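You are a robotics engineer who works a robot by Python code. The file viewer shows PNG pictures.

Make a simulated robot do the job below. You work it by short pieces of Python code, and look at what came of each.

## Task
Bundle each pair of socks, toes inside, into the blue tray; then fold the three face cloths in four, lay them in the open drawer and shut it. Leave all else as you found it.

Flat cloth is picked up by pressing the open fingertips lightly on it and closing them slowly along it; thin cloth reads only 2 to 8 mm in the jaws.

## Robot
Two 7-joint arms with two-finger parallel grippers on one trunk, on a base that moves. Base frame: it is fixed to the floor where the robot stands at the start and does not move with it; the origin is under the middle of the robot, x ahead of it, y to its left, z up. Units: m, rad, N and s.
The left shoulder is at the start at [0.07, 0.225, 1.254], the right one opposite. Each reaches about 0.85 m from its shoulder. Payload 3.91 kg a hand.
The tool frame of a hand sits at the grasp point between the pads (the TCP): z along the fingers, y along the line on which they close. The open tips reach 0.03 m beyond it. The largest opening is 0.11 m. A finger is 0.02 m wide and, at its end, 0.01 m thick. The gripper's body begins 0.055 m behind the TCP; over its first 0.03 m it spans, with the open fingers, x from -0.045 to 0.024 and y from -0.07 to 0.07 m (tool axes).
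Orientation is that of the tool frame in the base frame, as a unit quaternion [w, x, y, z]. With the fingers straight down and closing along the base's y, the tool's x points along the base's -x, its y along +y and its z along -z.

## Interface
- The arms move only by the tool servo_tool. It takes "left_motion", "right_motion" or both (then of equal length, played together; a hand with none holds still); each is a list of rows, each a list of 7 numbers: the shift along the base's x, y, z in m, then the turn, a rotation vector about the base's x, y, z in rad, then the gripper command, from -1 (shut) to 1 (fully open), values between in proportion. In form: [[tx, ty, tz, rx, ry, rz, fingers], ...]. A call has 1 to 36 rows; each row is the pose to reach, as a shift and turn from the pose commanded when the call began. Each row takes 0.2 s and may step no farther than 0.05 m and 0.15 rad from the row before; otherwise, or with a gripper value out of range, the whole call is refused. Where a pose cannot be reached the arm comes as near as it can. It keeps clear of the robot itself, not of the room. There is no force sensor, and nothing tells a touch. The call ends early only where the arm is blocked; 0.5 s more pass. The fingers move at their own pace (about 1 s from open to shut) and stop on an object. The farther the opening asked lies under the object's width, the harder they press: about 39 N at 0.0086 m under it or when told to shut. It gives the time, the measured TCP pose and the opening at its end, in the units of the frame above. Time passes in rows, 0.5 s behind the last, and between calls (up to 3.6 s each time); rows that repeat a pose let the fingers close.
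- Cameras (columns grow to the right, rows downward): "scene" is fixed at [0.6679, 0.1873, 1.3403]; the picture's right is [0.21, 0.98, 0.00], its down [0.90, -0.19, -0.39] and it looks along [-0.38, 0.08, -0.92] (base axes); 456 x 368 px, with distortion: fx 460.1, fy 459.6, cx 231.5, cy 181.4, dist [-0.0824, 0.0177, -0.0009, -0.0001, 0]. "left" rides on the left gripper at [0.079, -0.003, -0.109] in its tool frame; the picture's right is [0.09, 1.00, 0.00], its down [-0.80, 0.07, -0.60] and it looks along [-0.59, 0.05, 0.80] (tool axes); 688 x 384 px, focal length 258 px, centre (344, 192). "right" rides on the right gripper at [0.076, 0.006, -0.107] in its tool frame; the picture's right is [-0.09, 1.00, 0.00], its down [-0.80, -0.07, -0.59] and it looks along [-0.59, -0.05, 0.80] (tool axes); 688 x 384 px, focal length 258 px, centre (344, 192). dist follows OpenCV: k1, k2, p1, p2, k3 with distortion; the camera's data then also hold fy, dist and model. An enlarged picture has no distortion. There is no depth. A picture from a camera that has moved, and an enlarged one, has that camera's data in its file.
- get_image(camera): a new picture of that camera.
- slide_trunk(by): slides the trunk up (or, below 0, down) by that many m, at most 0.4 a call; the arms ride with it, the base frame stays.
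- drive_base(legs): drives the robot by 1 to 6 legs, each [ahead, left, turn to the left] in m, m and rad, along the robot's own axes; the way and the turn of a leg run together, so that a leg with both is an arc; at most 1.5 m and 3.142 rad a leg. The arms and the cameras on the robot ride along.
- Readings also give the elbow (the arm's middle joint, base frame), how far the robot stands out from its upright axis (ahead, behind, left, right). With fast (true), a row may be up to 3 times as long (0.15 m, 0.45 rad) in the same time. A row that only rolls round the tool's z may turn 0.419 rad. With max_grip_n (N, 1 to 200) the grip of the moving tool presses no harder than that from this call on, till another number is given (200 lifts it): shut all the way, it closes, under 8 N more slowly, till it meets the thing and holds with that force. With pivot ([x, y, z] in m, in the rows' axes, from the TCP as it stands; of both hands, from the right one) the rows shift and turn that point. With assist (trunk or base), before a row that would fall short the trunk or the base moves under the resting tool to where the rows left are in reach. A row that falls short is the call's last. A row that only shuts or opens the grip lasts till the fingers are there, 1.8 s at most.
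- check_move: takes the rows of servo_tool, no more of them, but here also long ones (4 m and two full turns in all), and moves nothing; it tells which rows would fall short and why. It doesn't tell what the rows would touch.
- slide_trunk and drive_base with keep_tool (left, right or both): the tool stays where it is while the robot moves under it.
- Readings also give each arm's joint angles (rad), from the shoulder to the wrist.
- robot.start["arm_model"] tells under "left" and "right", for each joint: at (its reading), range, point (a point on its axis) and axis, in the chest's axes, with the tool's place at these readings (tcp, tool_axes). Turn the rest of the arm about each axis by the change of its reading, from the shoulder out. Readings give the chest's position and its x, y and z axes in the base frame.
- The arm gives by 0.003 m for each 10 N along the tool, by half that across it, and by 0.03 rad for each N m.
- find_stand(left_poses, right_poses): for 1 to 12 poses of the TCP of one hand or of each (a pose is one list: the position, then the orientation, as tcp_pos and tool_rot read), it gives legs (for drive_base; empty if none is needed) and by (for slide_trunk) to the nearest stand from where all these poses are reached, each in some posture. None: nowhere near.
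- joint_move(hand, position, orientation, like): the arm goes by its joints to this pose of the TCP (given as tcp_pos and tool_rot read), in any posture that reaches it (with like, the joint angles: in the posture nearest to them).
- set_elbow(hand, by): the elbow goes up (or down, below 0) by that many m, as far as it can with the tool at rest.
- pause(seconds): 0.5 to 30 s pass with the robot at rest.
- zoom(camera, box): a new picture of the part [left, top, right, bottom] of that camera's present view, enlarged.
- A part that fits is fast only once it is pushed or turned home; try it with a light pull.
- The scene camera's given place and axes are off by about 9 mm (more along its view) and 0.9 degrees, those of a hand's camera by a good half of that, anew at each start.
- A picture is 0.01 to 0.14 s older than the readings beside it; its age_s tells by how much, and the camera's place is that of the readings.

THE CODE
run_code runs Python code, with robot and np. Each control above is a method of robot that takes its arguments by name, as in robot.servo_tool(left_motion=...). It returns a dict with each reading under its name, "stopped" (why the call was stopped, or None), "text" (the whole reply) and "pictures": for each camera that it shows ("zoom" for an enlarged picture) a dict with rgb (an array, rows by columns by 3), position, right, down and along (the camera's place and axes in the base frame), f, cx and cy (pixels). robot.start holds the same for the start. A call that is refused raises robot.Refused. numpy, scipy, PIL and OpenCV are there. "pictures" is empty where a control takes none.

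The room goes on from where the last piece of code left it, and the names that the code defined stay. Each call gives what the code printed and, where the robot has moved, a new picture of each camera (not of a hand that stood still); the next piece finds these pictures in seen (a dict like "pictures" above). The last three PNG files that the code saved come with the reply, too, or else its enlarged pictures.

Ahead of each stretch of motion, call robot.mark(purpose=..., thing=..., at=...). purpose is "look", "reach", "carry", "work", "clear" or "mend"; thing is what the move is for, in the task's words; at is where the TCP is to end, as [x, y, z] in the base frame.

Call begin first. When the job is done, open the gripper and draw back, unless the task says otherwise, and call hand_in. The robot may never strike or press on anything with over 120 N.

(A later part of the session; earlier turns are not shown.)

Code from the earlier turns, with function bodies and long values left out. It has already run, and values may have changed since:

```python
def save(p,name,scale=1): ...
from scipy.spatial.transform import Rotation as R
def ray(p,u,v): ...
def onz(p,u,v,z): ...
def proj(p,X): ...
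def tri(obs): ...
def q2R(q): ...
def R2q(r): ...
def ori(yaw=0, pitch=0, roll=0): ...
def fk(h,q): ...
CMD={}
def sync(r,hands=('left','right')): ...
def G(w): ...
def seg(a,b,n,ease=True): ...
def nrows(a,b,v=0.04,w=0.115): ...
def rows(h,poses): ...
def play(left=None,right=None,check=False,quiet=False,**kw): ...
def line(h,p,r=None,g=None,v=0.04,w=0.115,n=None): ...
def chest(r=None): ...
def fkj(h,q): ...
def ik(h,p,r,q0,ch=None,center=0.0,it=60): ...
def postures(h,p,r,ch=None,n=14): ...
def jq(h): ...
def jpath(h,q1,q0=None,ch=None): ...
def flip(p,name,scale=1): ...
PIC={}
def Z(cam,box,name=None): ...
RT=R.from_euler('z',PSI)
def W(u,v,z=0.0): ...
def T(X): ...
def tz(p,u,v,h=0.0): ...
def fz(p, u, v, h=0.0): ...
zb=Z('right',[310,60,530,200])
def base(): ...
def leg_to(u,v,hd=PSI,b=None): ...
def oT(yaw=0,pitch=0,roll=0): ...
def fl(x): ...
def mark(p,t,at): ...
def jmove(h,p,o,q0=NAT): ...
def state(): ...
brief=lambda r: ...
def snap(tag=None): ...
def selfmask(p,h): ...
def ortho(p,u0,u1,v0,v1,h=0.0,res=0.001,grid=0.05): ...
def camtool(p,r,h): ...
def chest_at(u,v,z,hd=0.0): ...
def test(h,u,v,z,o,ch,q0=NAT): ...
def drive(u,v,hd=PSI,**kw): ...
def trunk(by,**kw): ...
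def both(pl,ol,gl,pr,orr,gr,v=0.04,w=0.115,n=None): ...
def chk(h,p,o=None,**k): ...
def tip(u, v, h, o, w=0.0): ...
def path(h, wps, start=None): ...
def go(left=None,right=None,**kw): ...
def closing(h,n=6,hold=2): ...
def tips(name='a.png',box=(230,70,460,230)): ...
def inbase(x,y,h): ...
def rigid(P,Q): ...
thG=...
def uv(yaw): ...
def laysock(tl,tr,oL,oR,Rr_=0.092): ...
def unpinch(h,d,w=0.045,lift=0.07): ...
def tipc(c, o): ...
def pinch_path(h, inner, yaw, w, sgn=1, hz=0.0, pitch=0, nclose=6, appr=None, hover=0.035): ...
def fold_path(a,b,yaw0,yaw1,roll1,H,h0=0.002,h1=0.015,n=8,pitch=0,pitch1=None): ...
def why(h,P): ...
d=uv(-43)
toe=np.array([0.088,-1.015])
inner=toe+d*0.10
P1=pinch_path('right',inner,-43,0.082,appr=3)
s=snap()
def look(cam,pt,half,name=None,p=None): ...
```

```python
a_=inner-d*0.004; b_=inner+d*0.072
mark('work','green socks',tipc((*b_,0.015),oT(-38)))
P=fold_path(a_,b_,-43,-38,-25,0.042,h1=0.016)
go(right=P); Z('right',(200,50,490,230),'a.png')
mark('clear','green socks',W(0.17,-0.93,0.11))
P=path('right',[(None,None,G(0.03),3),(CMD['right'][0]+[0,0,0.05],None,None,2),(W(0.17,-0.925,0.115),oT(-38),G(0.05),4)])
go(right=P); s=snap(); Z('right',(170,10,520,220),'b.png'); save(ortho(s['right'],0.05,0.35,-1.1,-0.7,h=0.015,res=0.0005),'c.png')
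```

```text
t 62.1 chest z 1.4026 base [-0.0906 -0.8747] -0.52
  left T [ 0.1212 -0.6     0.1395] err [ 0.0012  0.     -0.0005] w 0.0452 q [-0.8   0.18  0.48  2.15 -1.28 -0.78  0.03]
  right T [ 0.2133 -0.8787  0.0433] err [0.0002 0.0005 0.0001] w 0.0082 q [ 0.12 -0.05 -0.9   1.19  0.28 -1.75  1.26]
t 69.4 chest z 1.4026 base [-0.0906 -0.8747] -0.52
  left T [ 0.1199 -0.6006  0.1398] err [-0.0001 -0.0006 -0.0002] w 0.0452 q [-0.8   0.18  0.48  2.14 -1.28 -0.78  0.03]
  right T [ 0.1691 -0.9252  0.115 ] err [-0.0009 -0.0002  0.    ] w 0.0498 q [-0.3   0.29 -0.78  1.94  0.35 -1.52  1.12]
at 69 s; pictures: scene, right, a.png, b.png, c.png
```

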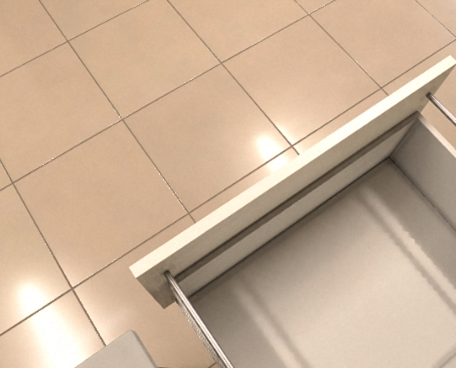

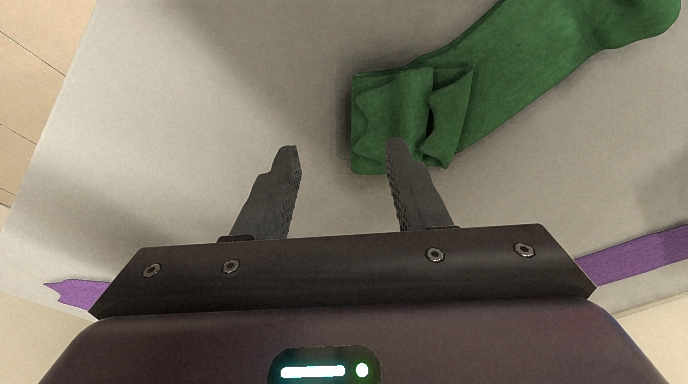

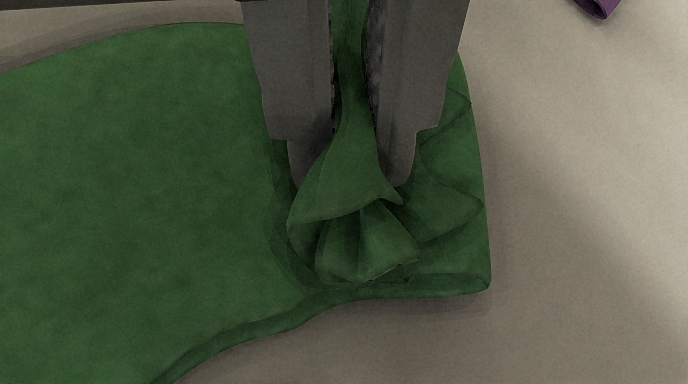

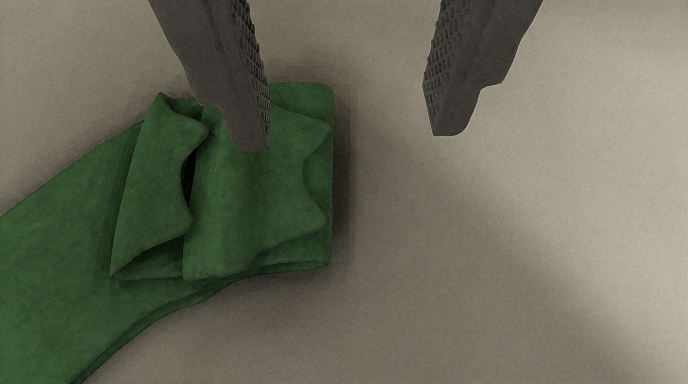

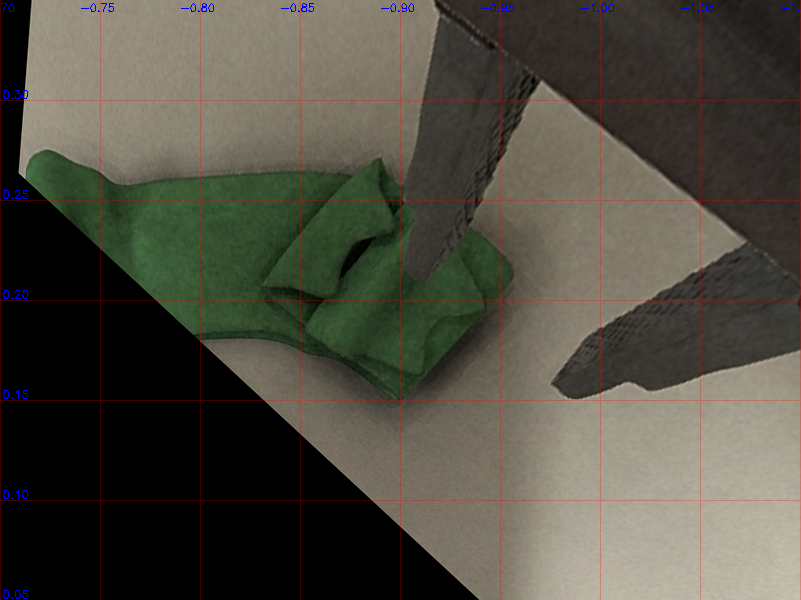

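```python
def oro(yaw,roll,pitch=0):
    ax=RT.apply([np.cos(np.radians(yaw)),np.sin(np.radians(yaw)),0]); return R.from_rotvec(ax*np.radians(roll))*oT(yaw,pitch)
def edge_pinch(h,inner,yaw,w,hin,roll,sgn=1,wend=0.015,nclose=5,appr=None,pitch=0):
    # the inner finger's face stays at inner (u,v,hin); the outer one scoops the edge in
    o=oro(yaw,roll*sgn,pitch); y=o.apply([0,1,0])*sgn; I=W(*inner,hin); z=o.apply([0,0,0.03]); c=I-y*w/2-z
    P=path(h,[(c+[0,0,0.035],o,G(w),appr),(c+[0,0,0.008],o,None,2),(c,o,None,2)])
    for i in range(nclose+3):
        s=np.clip((i-0.5)/(nclose*(1-wend/w)),0,1)
        P.append([c+y*s*(w-wend)/2,o,G(w*max(0,1-(i+1)/nclose))])
    return P
def arc(start,b,hb,yaw0,yaw1,roll0,roll1,H,n=9,pitch=0):
    a=T(start[0]+start[1].apply([0,0,0.03]));P=[];b=np.array(b)
    for i in range(1,n+1):
        s=i/n;th=np.pi*s;c=a[:2]+(b-a[:2])*(1-np.cos(th))/2
        o=oro(yaw0+(yaw1-yaw0)*s,roll0+(roll1-roll0)*s,pitch)
        P.append([tipc((*c,a[2]+(hb-a[2])*s+H*np.sin(th)),o),o,-1.0])
    return P
d=uv(-42); inner=np.array([0.181,-0.929])+d*0.034
for h in ('right','left'):
  P1=edge_pinch(h,inner,-42,0.045,0.008,9)
  for rl in (-20,-30,-40):
    why(h,P1+arc(P1[-1],(0.222,-0.805),0.02,-42,2,9,rl,0.05))
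```

```text
right 23 right hand would fall short: row 23 (row 23: the arm would meet the robot's body; short by 0.012 m and 0.07 rad; the last pose is in reach with the trunk moved by -0.05 m; with assist the robot looks for a place from which the rows are in reach)
right 23 right hand would fall short: row 22, 23 (row 22: the arm would meet the robot's body; short by 0.02 m and 0.122 rad; no clear posture reaches the last pose from here; it does with the base 0.071 m ahead and 0.071 to the left; it does with the tool turned by [0.244, -0.07, 0.087] rad about the base axes; with assist the robot looks for a place from which the rows are in reach)
right 23 right hand would fall short: row 21, 22, 23 (row 21: the arm would meet the robot's body; short by 0.018 m and 0.105 rad; no clear posture reaches the last pose from here; it does with the base 0.071 m ahead and 0.071 to the left; it does with the tool turned by [0.471, 0.227, 0.0] rad about the base axes; with assist the robot looks for a place from which the rows are in reach)
left 30 left hand would fall short: row 7, 8, 9, 10, 11, 12, 13, 14, 15, 16, 17, 18, 19, 20, 21, 22, 23, 24, 25, 26, 27, 28 (row 7: the arm would meet the other arm; short by 0.04 m and 0.052 rad; another posture of the arm reaches the last pose; with assist the robot looks for a place from which the rows are in reach)
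left 30 left hand would fall short: row 7, 8, 9, 10, 11, 12, 13, 14, 15, 16, 17, 18, 19, 20, 21, 22, 23, 24, 25, 27 (row 7: the arm would meet the other arm; short by 0.04 m and 0.052 rad; another posture of the arm reaches the last pose; with assist the robot looks for a place from which the rows are in reach)
left 30 left hand would fall short: row 7, 8, 9, 10, 11, 12, 13, 14, 15, 16, 17, 18, 19, 20, 21, 22, 23, 24, 25, 26, 27 (row 7: the arm would meet the other arm; short by 0.04 m and 0.052 rad; another posture of the arm reaches the last pose; with assist the robot looks for a place from which the rows are in reach)
at 69 s; pictures: scene
```

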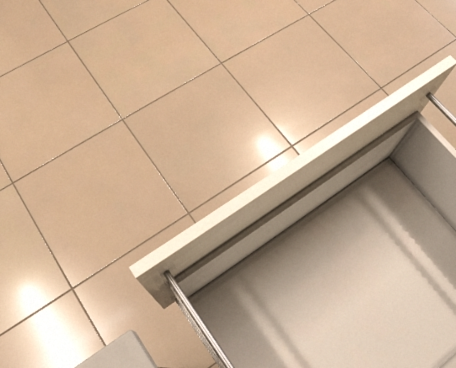

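```python
P1=edge_pinch('left',inner,-42,0.045,0.008,9,appr=12)
PR=line('right',W(0.17,-1.15,0.15),oro(0,12),G(0.02),n=9)
def why2(Lp,Rp):
    n=max(len(Lp),len(Rp)); print(n,robot.check_move(left_motion=rows('left',Lp+[Lp[-1]]*(n-len(Lp))),right_motion=rows('right',Rp+[Rp[-1]]*(n-len(Rp))))['text'])
why2(P1+arc(P1[-1],(0.222,-0.805),0.02,-42,2,9,-35,0.05),PR)
print([T(p[0]).round(3).tolist() for p in P1[:13]])
```

```text
33 every row is in reach
[[0.123, -0.617, 0.136], [0.128, -0.639, 0.131], [0.133, -0.666, 0.126], [0.139, -0.696, 0.119], [0.146, -0.728, 0.112], [0.153, -0.762, 0.105], [0.16, -0.795, 0.097], [0.166, -0.828, 0.09], [0.172, -0.858, 0.084], [0.178, -0.885, 0.078], [0.182, -0.907, 0.073], [0.186, -0.924, 0.069], [0.186, -0.924, 0.056]]
at 69 s; pictures: scene
```

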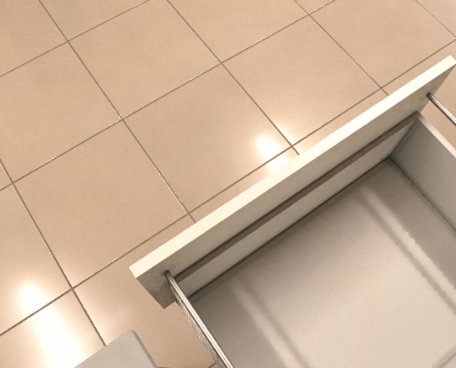

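```python
mark('reach','green socks',P1[-1][0])
go(P1,PR)
Z('left',(200,50,490,230),'a.png'); look('right',(0.21,-0.88,0.02),0.13,'b.png');
```

```text
t 77.2 chest z 1.4028 base [-0.0906 -0.8747] -0.52
  left T [ 0.1962 -0.9169  0.0392] err [ 0.0005 -0.0041  0.0027] w 0.0055 q [ 0.05  0.08 -1.16  1.4   0.38 -1.4   0.06]
  right T [ 0.1693 -1.1507  0.1501] err [-0.0007 -0.0007  0.0001] w 0.0198 q [-0.45 -0.15  0.18  2.08  1.04 -1.75 -1.27]
at 77 s; pictures: scene, right, left, a.png, b.png
```

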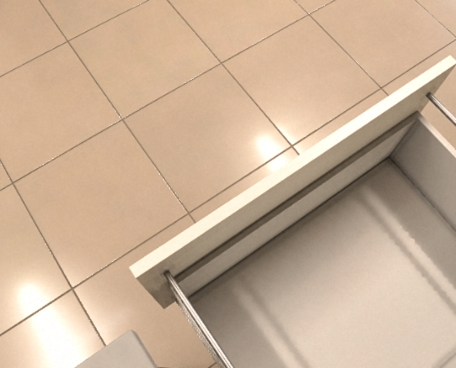

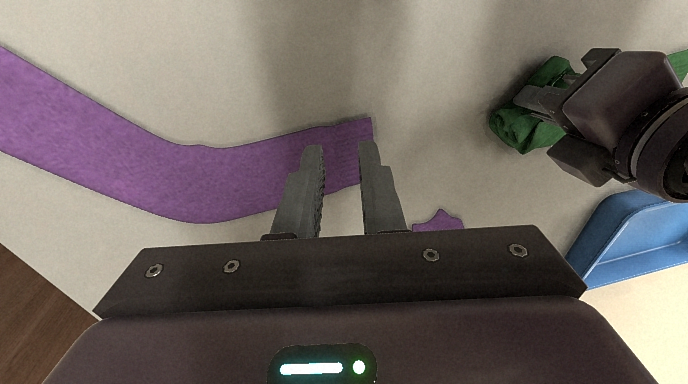

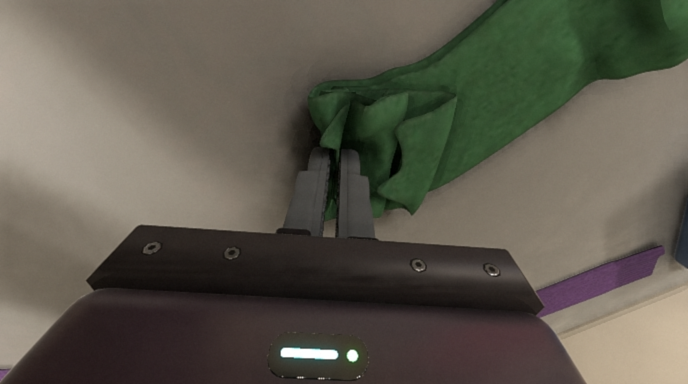

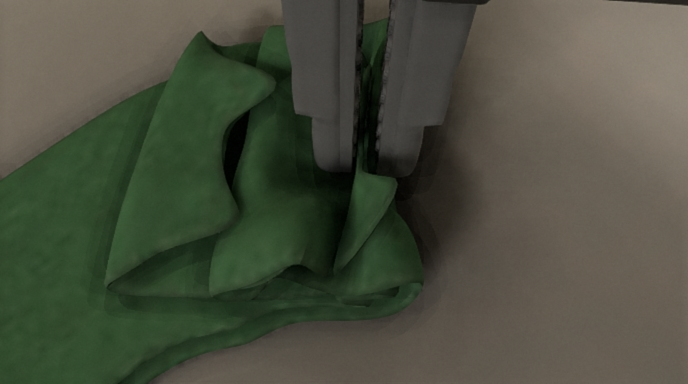

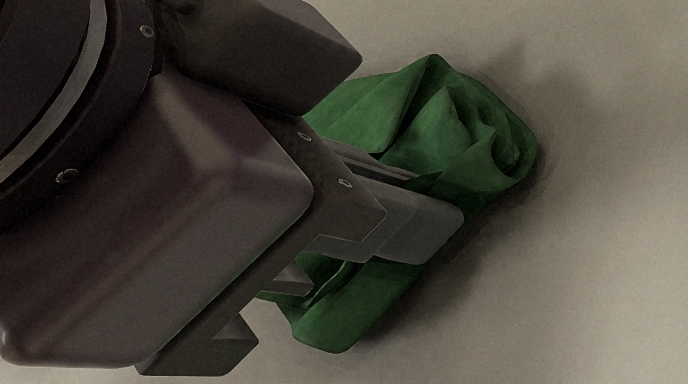

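```python
PA=arc(CMD['left'],(0.222,-0.805),0.02,-42,2,9,-35,0.05)
mark('work','green socks',PA[-1][0])
go(left=PA[:5])
Z('left',(180,20,510,230),'a.png'); look('right',(0.21,-0.87,0.03),0.13,'b.png');
```

```text
t 79.9 chest z 1.4027 base [-0.0906 -0.8747] -0.52
  left T [ 0.2151 -0.8412  0.092 ] err [ 0.0003 -0.0007 -0.0003] w 0.0053 q [-0.36 -0.15 -0.21  1.75 -0.48 -1.45  0.33]
  right T [ 0.1695 -1.1503  0.1502] err [-0.0005 -0.0003  0.0002] w 0.0198 q [-0.45 -0.15  0.18  2.08  1.04 -1.75 -1.27]
at 80 s; pictures: scene, left, a.png, b.png
```

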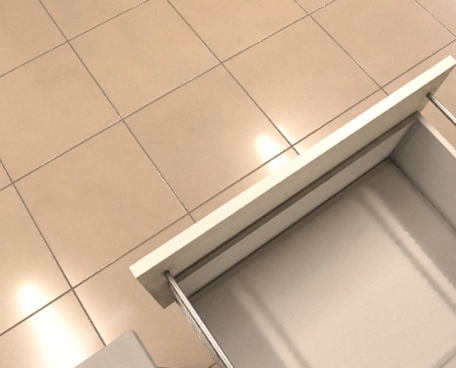

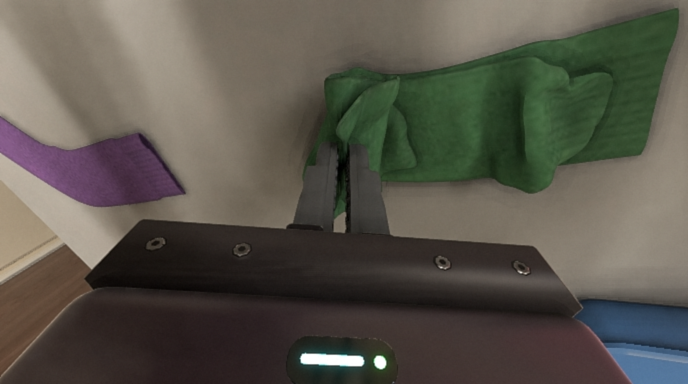

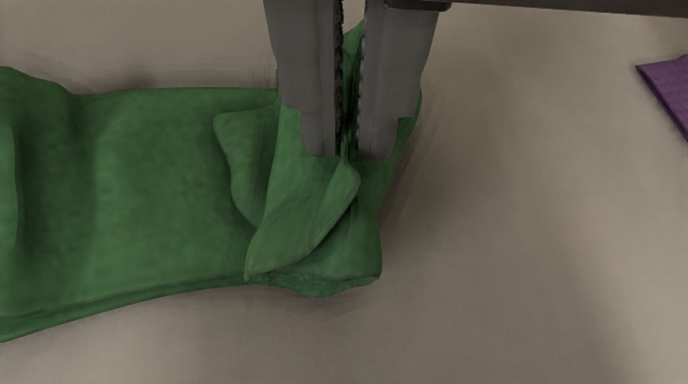

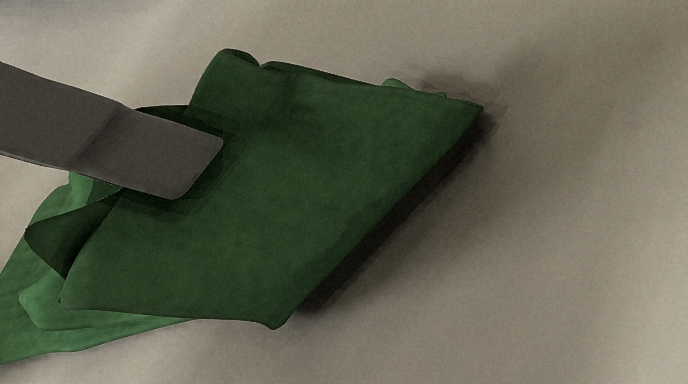

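```python
go(left=PA[5:]); look('right',(0.22,-0.8,0.02),0.13,'a.png')
mark('clear','green socks',W(0.2,-0.77,0.115))
p=CMD['left'][0]; zt=CMD['left'][1].apply([0,0,1])
P=path('left',[(None,None,G(0.025),3),(p-zt*0.045+[0,0,0.01],None,None,2),(W(0.2,-0.77,0.115),oT(3),G(0.045),6)])
go(left=P); s=snap(); Z('left',(170,10,520,220),'b.png'); save(ortho(s['left'],0.1,0.35,-0.95,-0.6,h=0.015,res=0.0005),'c.png')
```

```text
t 82.2 chest z 1.4032 base [-0.0906 -0.8747] -0.52
  left T [ 0.2218 -0.7879  0.045 ] err [ 0.0004 -0.0001  0.0004] w 0.0047 q [-0.27 -0.12  0.24  1.48 -1.2  -0.98  0.88]
  right T [ 0.1695 -1.1501  0.1501] err [-0.0005 -0.0001  0.0001] w 0.0198 q [-0.45 -0.15  0.18  2.08  1.04 -1.75 -1.27]
t 85.2 chest z 1.4027 base [-0.0906 -0.8747] -0.52
  left T [ 0.2001 -0.7703  0.1153] err [ 0.0001 -0.0003  0.0003] w 0.0448 q [-0.3   0.12 -0.26  1.88 -1.14 -1.54  1.48]
  right T [ 0.1702 -1.1498  0.1502] err [0.0002 0.0002 0.0002] w 0.0198 q [-0.45 -0.15  0.18  2.08  1.04 -1.75 -1.27]
at 85 s; pictures: scene, left, a.png, b.png, c.png
```

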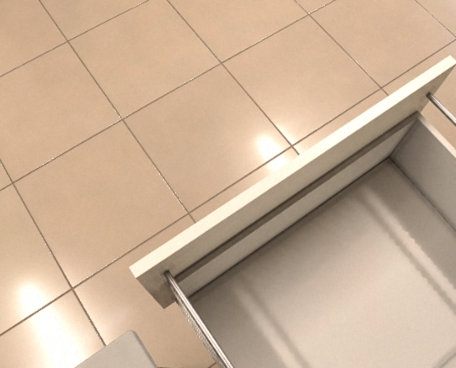

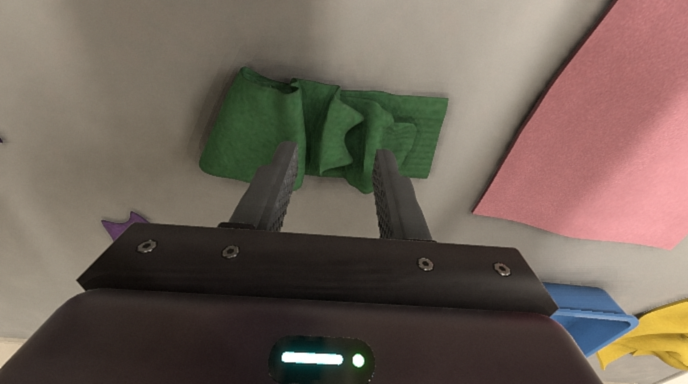

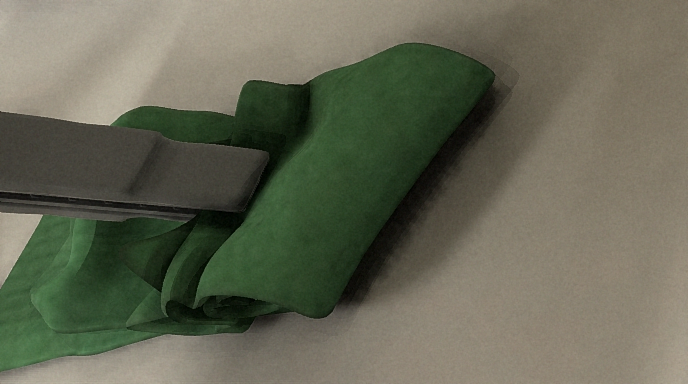

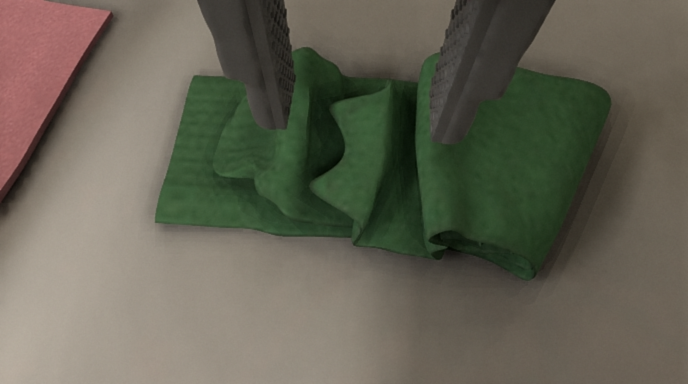

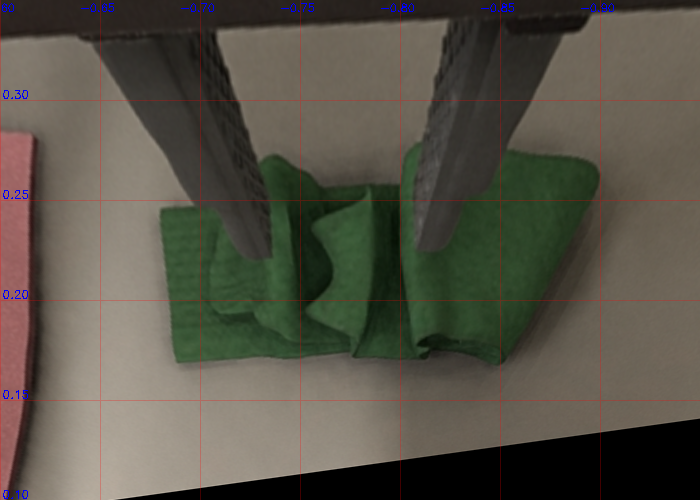

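```python
P1=edge_pinch('left',(0.224,-0.843),-18,0.048,0.010,10,wend=0.008,appr=3)
P1=path('left',[(P1[2][0]+[0,0,0.008],P1[2][1],P1[2][2],4)])+P1[3:]
mark('reach','green socks',P1[-1][0]); go(left=P1)
PA=arc(CMD['left'],(0.218,-0.755),0.028,-18,10,10,-38,0.042)
mark('work','green socks',PA[-1][0]); Z('left',(200,50,490,230),'a.png')
go(left=PA)
Z('left',(180,20,510,230),'b.png'); look('right',(0.21,-0.78,0.03),0.13,'c.png');
```

```text
t 89.2 chest z 1.4024 base [-0.0906 -0.8747] -0.52
  left T [ 0.2217 -0.8538  0.04  ] err [ 0.0006 -0.0021  0.0012] w 0.0042 q [ 0.22  0.2  -1.    1.39 -0.91 -1.38  1.56]
  right T [ 0.1699 -1.1504  0.1501] err [-0.0001 -0.0004  0.0001] w 0.0198 q [-0.45 -0.15  0.18  2.08  1.04 -1.75 -1.27]
t 91.8 chest z 1.4024 base [-0.0906 -0.8747] -0.52
  left T [ 0.2145 -0.7368  0.0515] err [-0.0003 -0.     -0.0001] w 0.0034 q [-0.32  0.4  -0.13  1.59 -1.04 -0.44  1.34]
  right T [ 0.1701 -1.1494  0.1503] err [0.0001 0.0006 0.0003] w 0.0198 q [-0.45 -0.14  0.18  2.08  1.04 -1.75 -1.26]
at 92 s; pictures: scene, left, a.png, b.png, c.png
```

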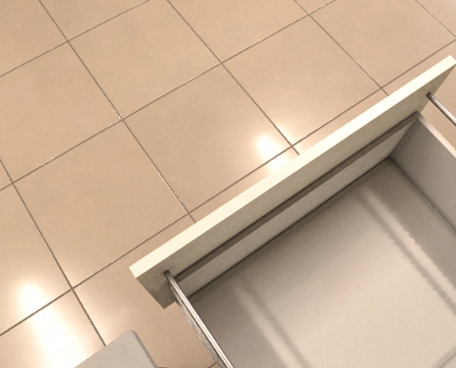

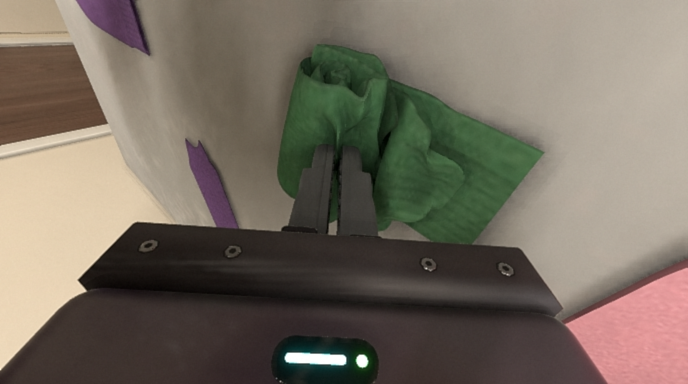

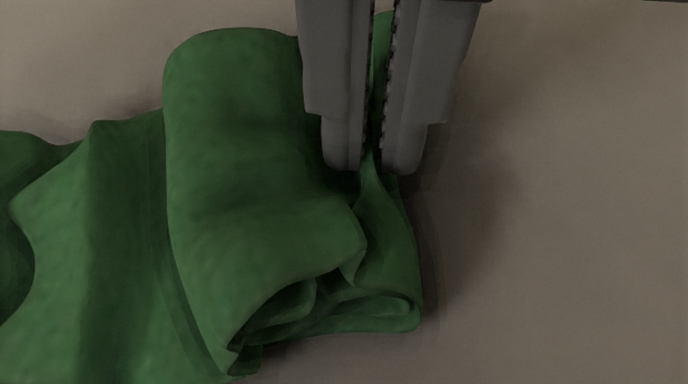

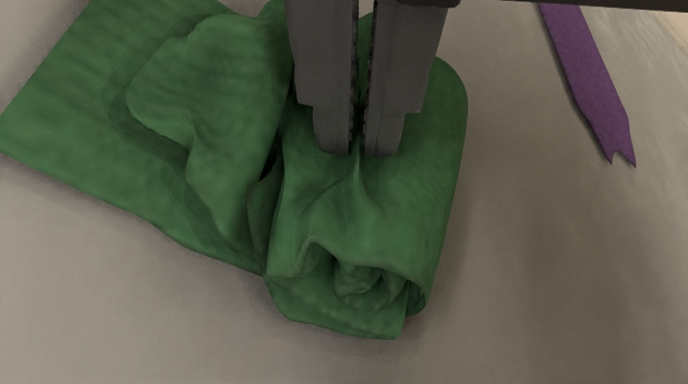

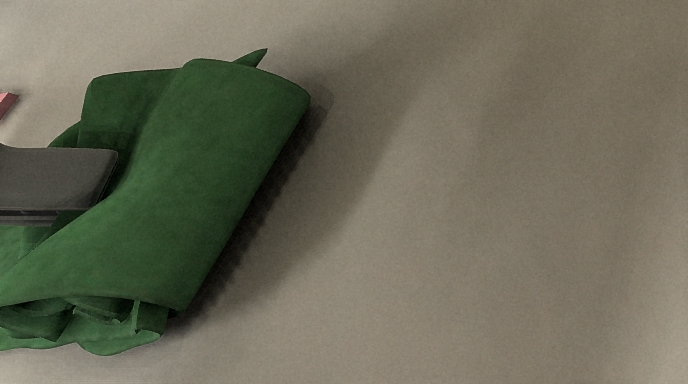

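```python
s=snap(); save(np.hstack([ortho(s['left'],0.1,0.35,-0.92,-0.6,h=0.004,res=0.0005),ortho(s['right'],0.1,0.35,-0.92,-0.6,h=0.02,res=0.0005)]),'a.png')
look('right',(0.26,-0.79,0.02),0.05,'b.png');look('left',(0.175,-0.78,0.02),0.05,'c.png');
```

```text
at 92 s; pictures: a.png, b.png, c.png
```

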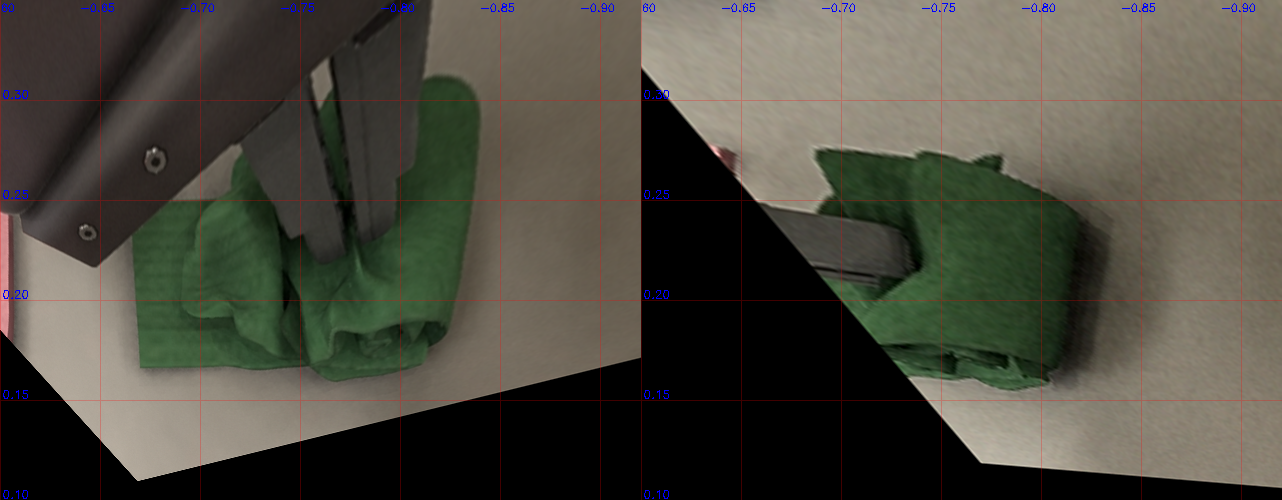

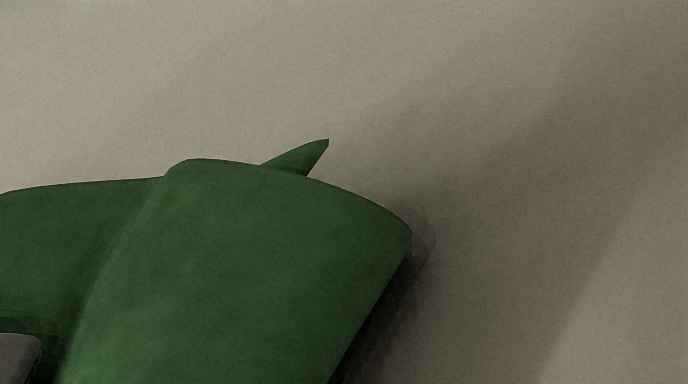

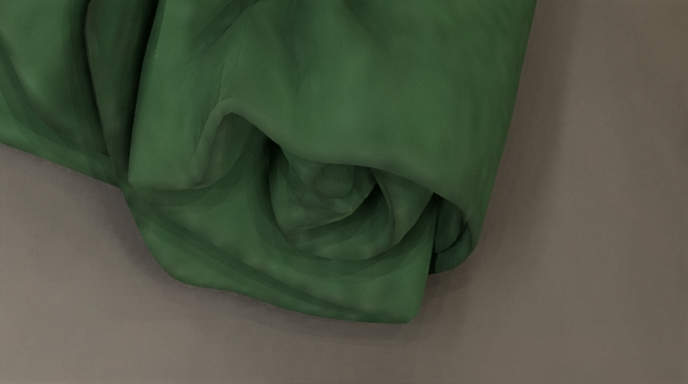

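```python
mark('clear','green socks',W(0.2,-0.78,0.115))
p=CMD['left'][0]; zt=CMD['left'][1].apply([0,0,1])
P=path('left',[(None,None,G(0.02),2),(p-zt*0.03+[0,0,0.015],None,None,2),(W(0.2,-0.78,0.115),oT(0),G(0.09),6)])
go(left=P); s=snap(); Z('left',(200,30,490,200),'a.png'); save(ortho(s['left'],0.1,0.35,-0.92,-0.6,h=0.015,res=0.0005),'c.png'); look('right',(0.21,-0.78,0.02),0.1,'b.png');
```

```text
t 99.5 chest z 1.4027 base [-0.0906 -0.8747] -0.52
  left T [ 0.2008 -0.7811  0.1156] err [ 0.0008 -0.0011  0.0006] w 0.0897 q [-0.23  0.08 -0.27  1.82 -1.39 -1.56  1.68]
  right T [ 0.1704 -1.1494  0.1501] err [0.0004 0.0006 0.0001] w 0.0198 q [-0.45 -0.15  0.18  2.08  1.04 -1.75 -1.27]
at 99 s; pictures: scene, left, a.png, c.png, b.png
```

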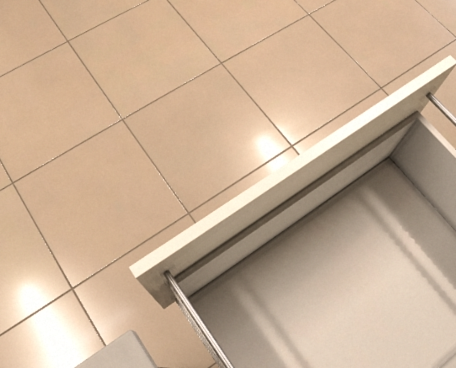

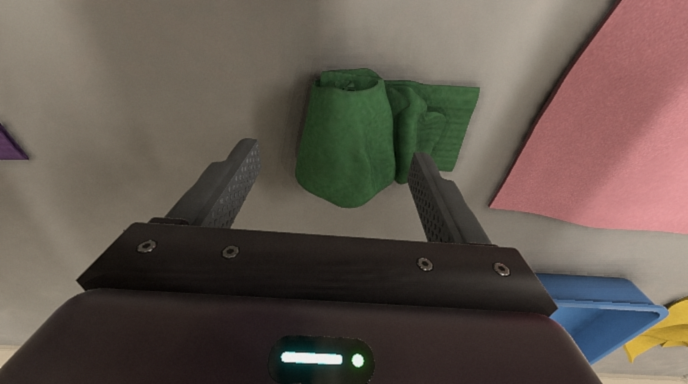

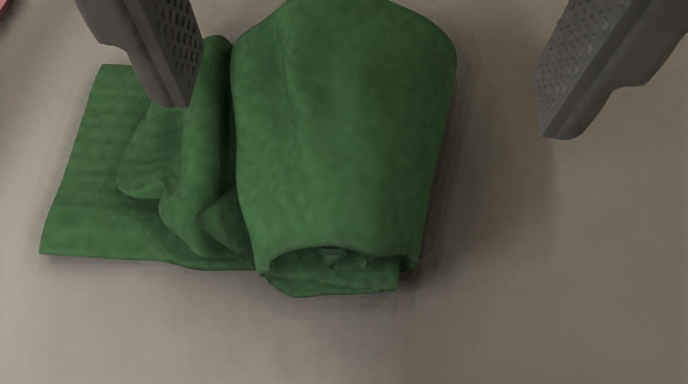

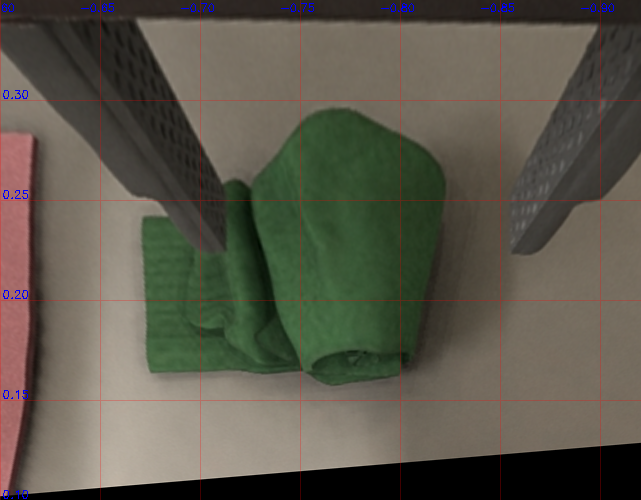

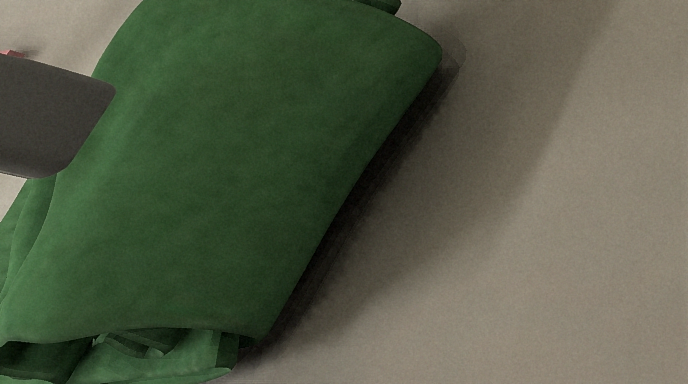

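```python
P1=edge_pinch('left',(0.212,-0.738),3,0.095,0.008,3,wend=0.016,appr=3,nclose=6)
P1=path('left',[(P1[2][0]+[0,0,0.015],P1[2][1],P1[2][2],2)])+P1[2:]
mark('reach','green socks',P1[-1][0]); go(left=P1)
Z('left',(200,50,490,230),'a.png'); look('right',(0.21,-0.76,0.03),0.12,'b.png');
```

```text
t 103.6 chest z 1.4027 base [-0.0906 -0.8747] -0.52
  left T [ 0.2126 -0.7496  0.0384] err [ 0.0001 -0.002   0.0009] w 0.0146 q [-0.01  0.44 -0.68  1.61 -0.94 -1.21  1.69]
  right T [ 0.17   -1.1498  0.1501] err [0.     0.0002 0.0001] w 0.0198 q [-0.45 -0.15  0.18  2.08  1.04 -1.75 -1.27]
at 104 s; pictures: scene, left, a.png, b.png
```

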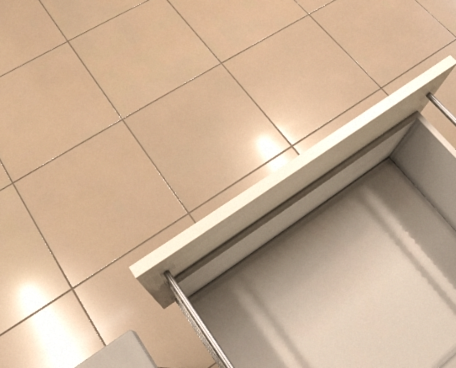

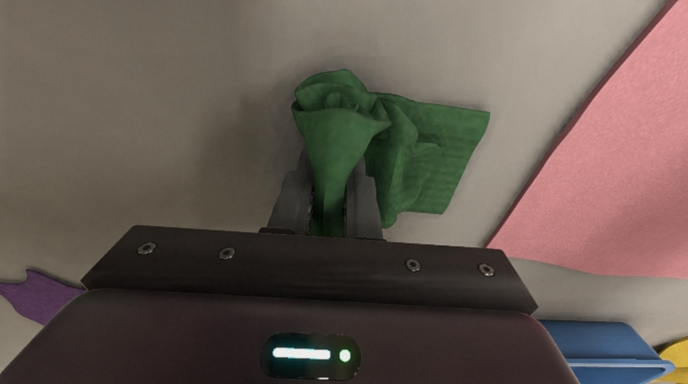

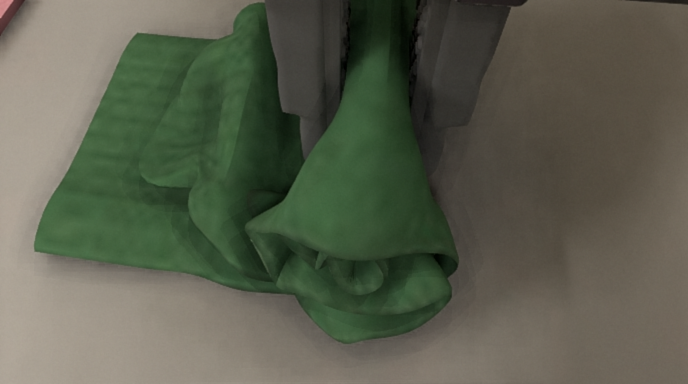

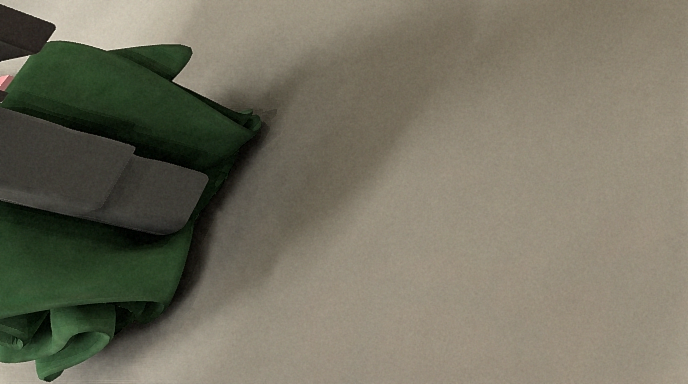

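```python
PA=arc(CMD['left'],(0.210,-0.733),0.024,3,3,3,-55,0.008,n=9)
mark('work','green socks',PA[-1][0]); go(left=PA)
Z('left',(180,20,510,230),'a.png')
mark('clear','green socks',W(0.19,-0.71,0.12))
p=CMD['left'][0]; zt=CMD['left'][1].apply([0,0,1])
P=path('left',[(None,None,G(0.03),2),(p-zt*0.065,None,None,4),(W(0.19,-0.71,0.125),oT(0),G(0.11),9)])
go(left=P); s=snap(); Z('left',(200,30,490,200),'b.png'); save(ortho(s['left'],0.1,0.35,-0.87,-0.55,h=0.02,res=0.0005),'c.png')
```

```text
t 106.1 chest z 1.4022 base [-0.0906 -0.8747] -0.52
  left T [ 0.2083 -0.7089  0.0412] err [-0.0004 -0.0004 -0.    ] w 0.0131 q [-0.12  0.63 -0.41  1.28 -1.08  0.17  1.25]
  right T [ 0.17   -1.1491  0.1504] err [0.     0.0009 0.0004] w 0.0198 q [-0.45 -0.14  0.18  2.08  1.04 -1.75 -1.26]
t 109.6 chest z 1.4025 base [-0.0906 -0.8747] -0.52
  left T [ 0.1905 -0.7103  0.1254] err [ 0.0005 -0.0003  0.0004] w 0.11 q [ 0.16  0.72 -0.82  1.95 -1.45 -0.98  2.34]
  right T [ 0.1704 -1.1494  0.1503] err [0.0004 0.0006 0.0003] w 0.0198 q [-0.45 -0.15  0.18  2.08  1.04 -1.75 -1.27]
at 110 s; pictures: scene, left, a.png, b.png, c.png
```

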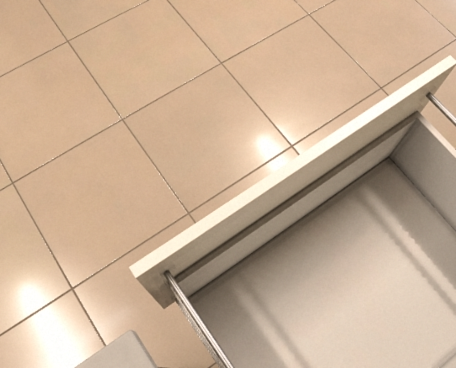

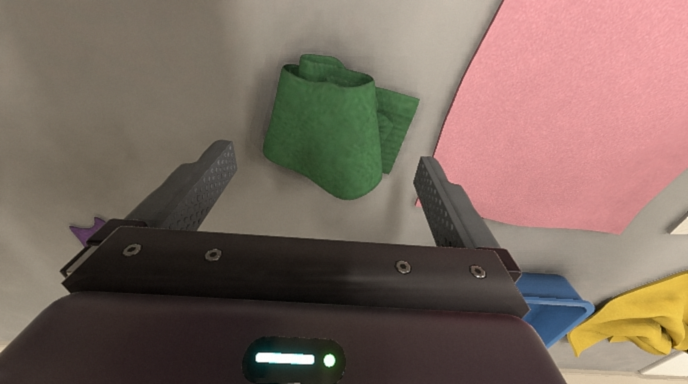

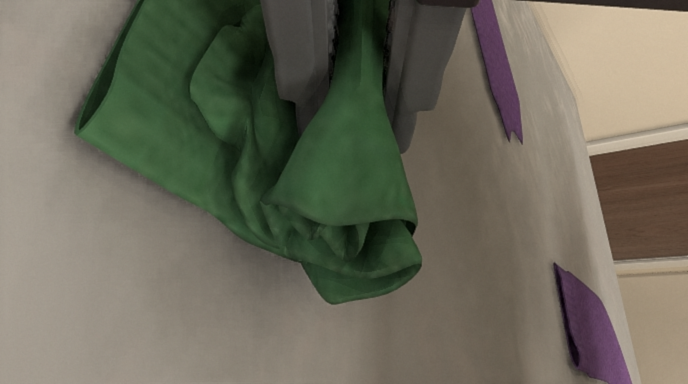

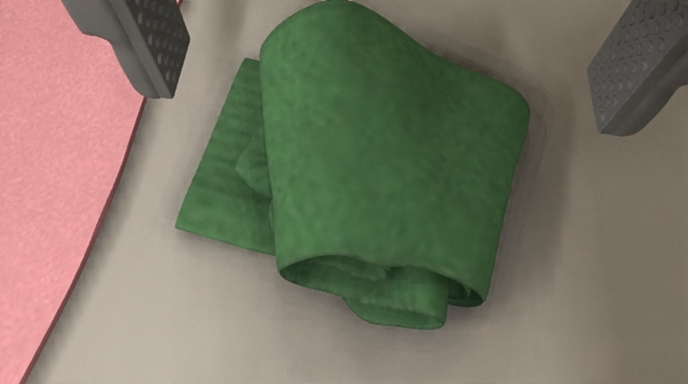

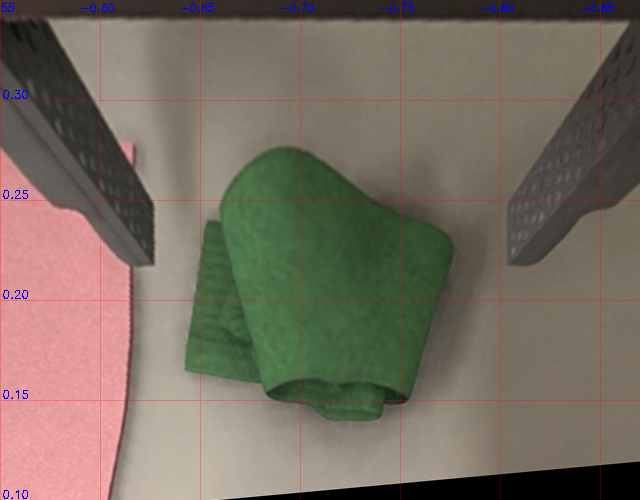

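```python
save(np.hstack([ortho(PIC['left2'],0.33,0.72,-0.75,-0.25,h=0.04),ortho(PIC['left5'],0.33,0.72,-0.75,-0.25,h=0.04),ortho(zb,0.33,0.72,-0.75,-0.25,h=0.04)]),'a.png')
L2=PIC['left2'];L5=PIC['left5'];L4=PIC['left4']
flip(L2,'b.png',2)
```

```text
at 110 s; pictures: a.png, b.png
```

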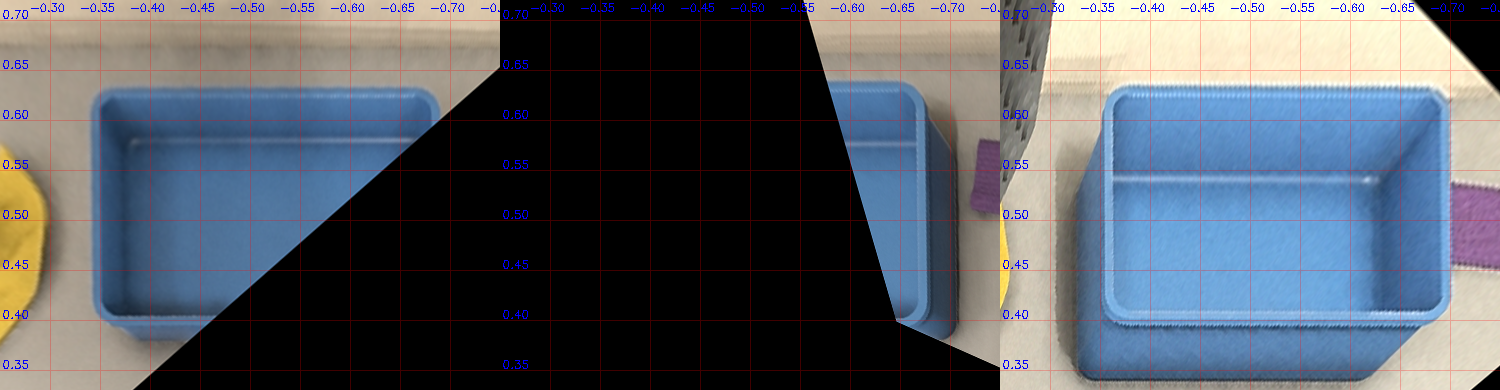

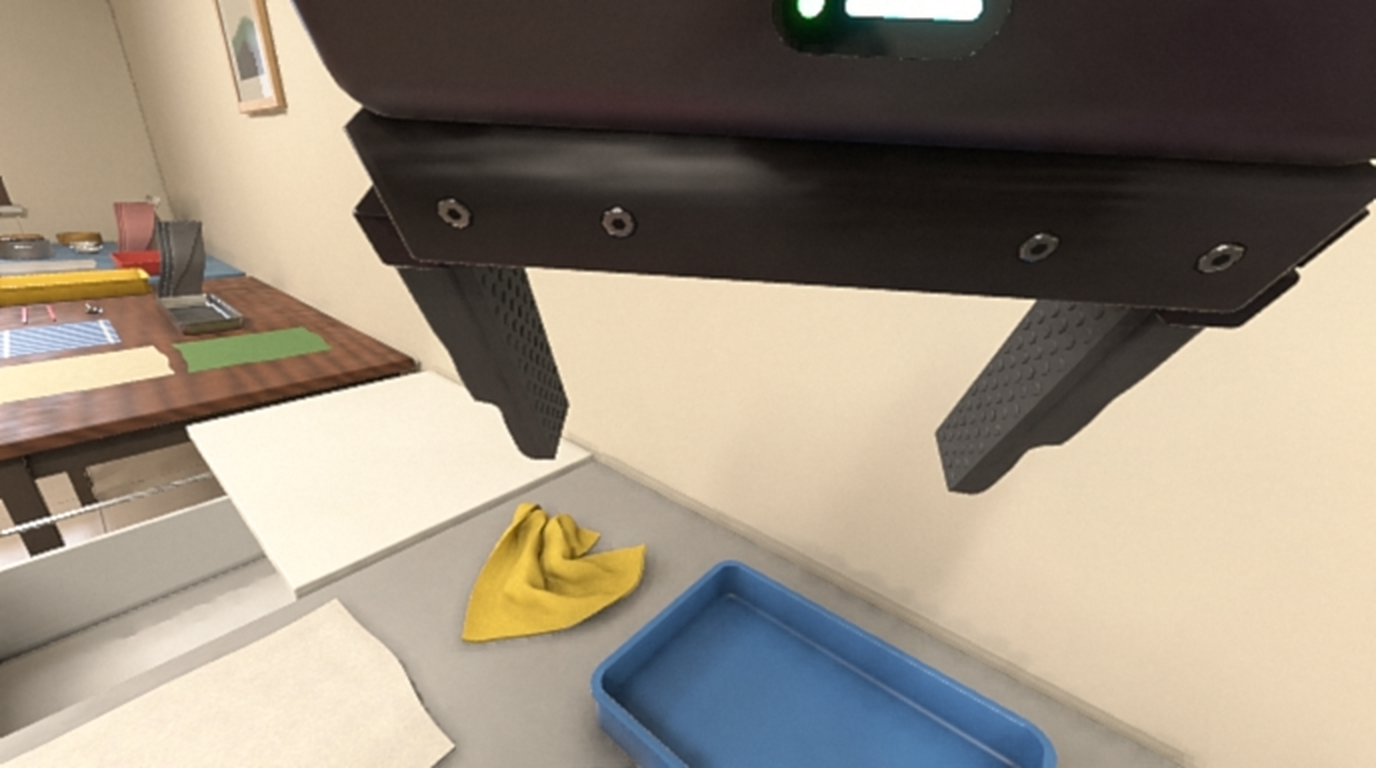

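```python
P1=edge_pinch('left',(0.198,-0.664),-5,0.11,0.003,1,wend=0.016,appr=3,nclose=7)
P1=path('left',[(P1[2][0]+[0,0,0.02],P1[2][1],P1[2][2],2)])+P1[2:]
mark('reach','green sock bundle',P1[-1][0]); go(left=P1)
Z('left',(200,50,490,230),'a.png')
lp,rp=both(W(0.48,-0.585,0.24),oT(0,15),None,W(0.40,-0.99,0.24),oT(-55,0),G(0.035))
lp=path('left',[(CMD['left'][0]+[0,0,0.07],None,None,3),(W(0.48,-0.585,0.24),oT(0,15),None,9)]); rp=line('right',W(0.385,-1.0,0.24),oT(-60,0),G(0.035),n=12)
why2(lp,rp)
```

```text
t 114.2 chest z 1.4034 base [-0.0906 -0.8747] -0.52
  left T [ 0.197  -0.6736  0.0341] err [-0.0002 -0.0011  0.0012] w 0.0175 q [ 0.16  0.79 -0.99  1.7  -0.9  -0.87  1.78]
  right T [ 0.1701 -1.1493  0.1503] err [0.0001 0.0007 0.0003] w 0.0198 q [-0.45 -0.15  0.18  2.08  1.04 -1.74 -1.27]
12 right hand would fall short: row 3, 4, 5, 6, 7, 8, 9, 10, 11, 12 (row 3: the arm would meet the robot's body; short by 0.005 m and 0.017 rad; another posture of the arm reaches the last pose; with assist the robot looks for a place from which the rows are in reach)
at 114 s; pictures: scene, left, a.png
```

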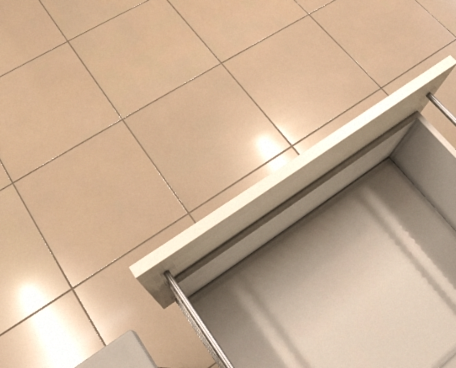

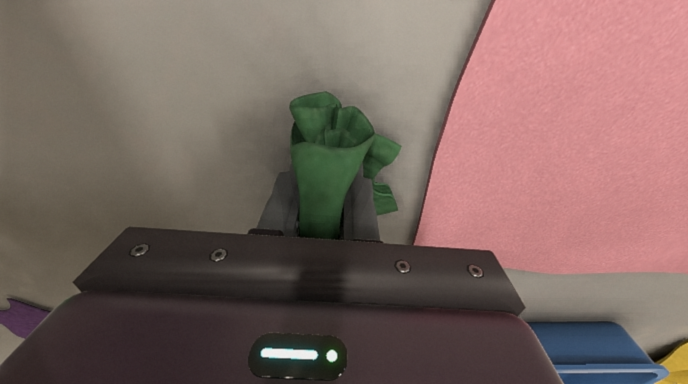

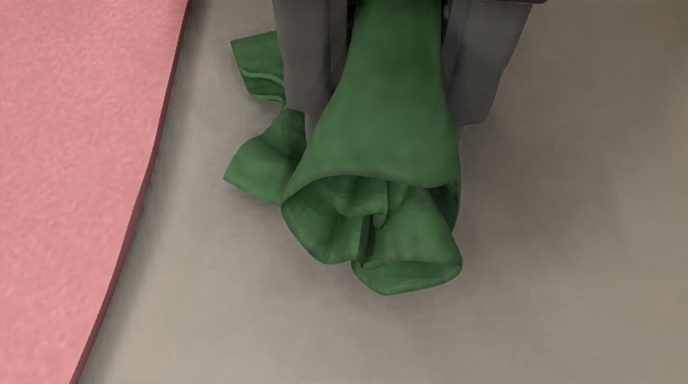

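```python
rp=path('right',[(W(0.24,-1.09,0.16),oro(0,10,12),None,4),(W(0.35,-0.98,0.24),oro(0,10,17),G(0.035),8)])
mark('carry','green sock bundle',W(0.48,-0.585,0.24))
go(lp,rp); s=snap('11')
flip(s['left'],'a.png'); flip(s['right'],'b.png')
```

```text
Traceback (most recent call last):
  File "code47", line 3, in <module>
    go(lp,rp); s=snap('11')
    ~~^^^^^^^
  File "code26", line 18, in go
    if 'every row is in reach' not in t or 'short' in t: raise Exception('CHECK: '+t)
                                                         ^^^^^^^^^^^^^^^^^^^^^^^^^^^^
Exception: CHECK: right hand would fall short: row 3, 4, 5, 6, 7 (row 3: the arm would meet the robot's body; short by 0.018 m and 0.035 rad; another posture of the arm reaches the last pose; with assist the robot looks for a place from which the rows are in reach)
at 114 s; pictures: scene
```

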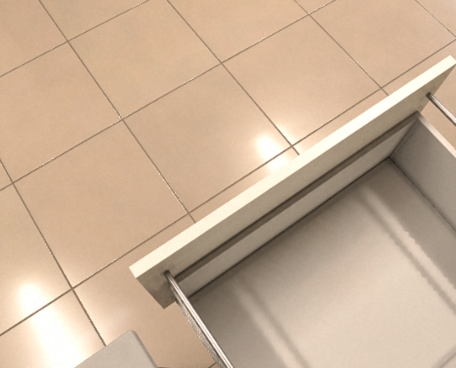

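```python
cands=[path('right',[(W(0.35,-1.0,0.24),oro(0,0,17),G(0.035),12)]),
path('right',[(W(0.22,-1.13,0.15),oro(-5,0,10),None,3),(W(0.35,-1.0,0.24),oro(0,0,17),G(0.035),9)]),
path('right',[(W(0.35,-1.03,0.24),oro(-10,0,17),G(0.035),12)]),
path('right',[(W(0.22,-1.13,0.15),oro(-15,0,5),None,3),(W(0.37,-1.0,0.24),oro(-55,0,0),G(0.035),9)])]
for c_ in cands: why('right',c_)
```

```text
right 12 every row is in reach
right 12 right hand would fall short: row 2, 3, 4 (row 2: the arm would meet the robot's body; short by 0.021 m and 0.105 rad; another posture of the arm reaches the last pose; with assist the robot looks for a place from which the rows are in reach)
right 12 every row is in reach
right 12 every row is in reach
at 114 s; pictures: scene
```

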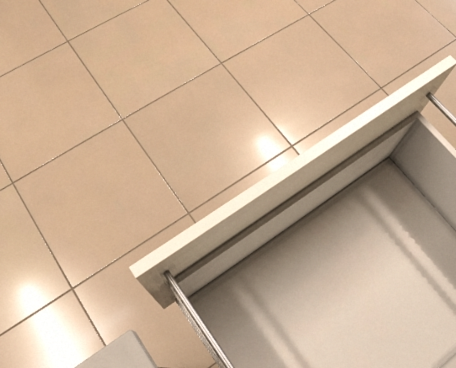

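```python
mark('carry','green sock bundle',W(0.48,-0.585,0.24))
go(lp,cands[0]); s=snap('11')
trunk(-0.125); state(); s=snap('12')
save(np.hstack([ortho(PIC['right11'],0.3,0.7,-1.1,-0.6,h=0.004),ortho(s['right'],0.3,0.7,-1.1,-0.6,h=0.004)]),'a.png'); save(ortho(s['left'],0.38,0.72,-0.8,-0.3,h=0.047),'b.png')
```

```text
t 118.9 chest z 1.4029 base [-0.0906 -0.8747] -0.52
  left T [ 0.4801 -0.5852  0.2392] err [ 0.0001 -0.0002 -0.0008] w 0.0173 q [ 0.84  0.8  -0.87  1.42 -1.33 -0.6   1.88]
  right T [ 0.3495 -1.0006  0.2405] err [-0.0005 -0.0006  0.0005] w 0.035 q [ 0.01  0.26 -0.59  2.02  0.74 -1.65 -0.11]
t 121.2 chest z 1.2772 base [-0.0906 -0.8747] -0.52
  left T [ 0.48   -0.5856  0.1154] err [0. 0. 0.] w 0.0173 q [ 0.85  0.81 -0.89  1.42 -1.33 -0.59  1.89]
  right T [ 0.3496 -1.0005  0.1154] err [0. 0. 0.] w 0.035 q [ 0.02  0.26 -0.59  2.02  0.74 -1.66 -0.1 ]
at 121 s; pictures: scene, right, left, a.png, b.png
```

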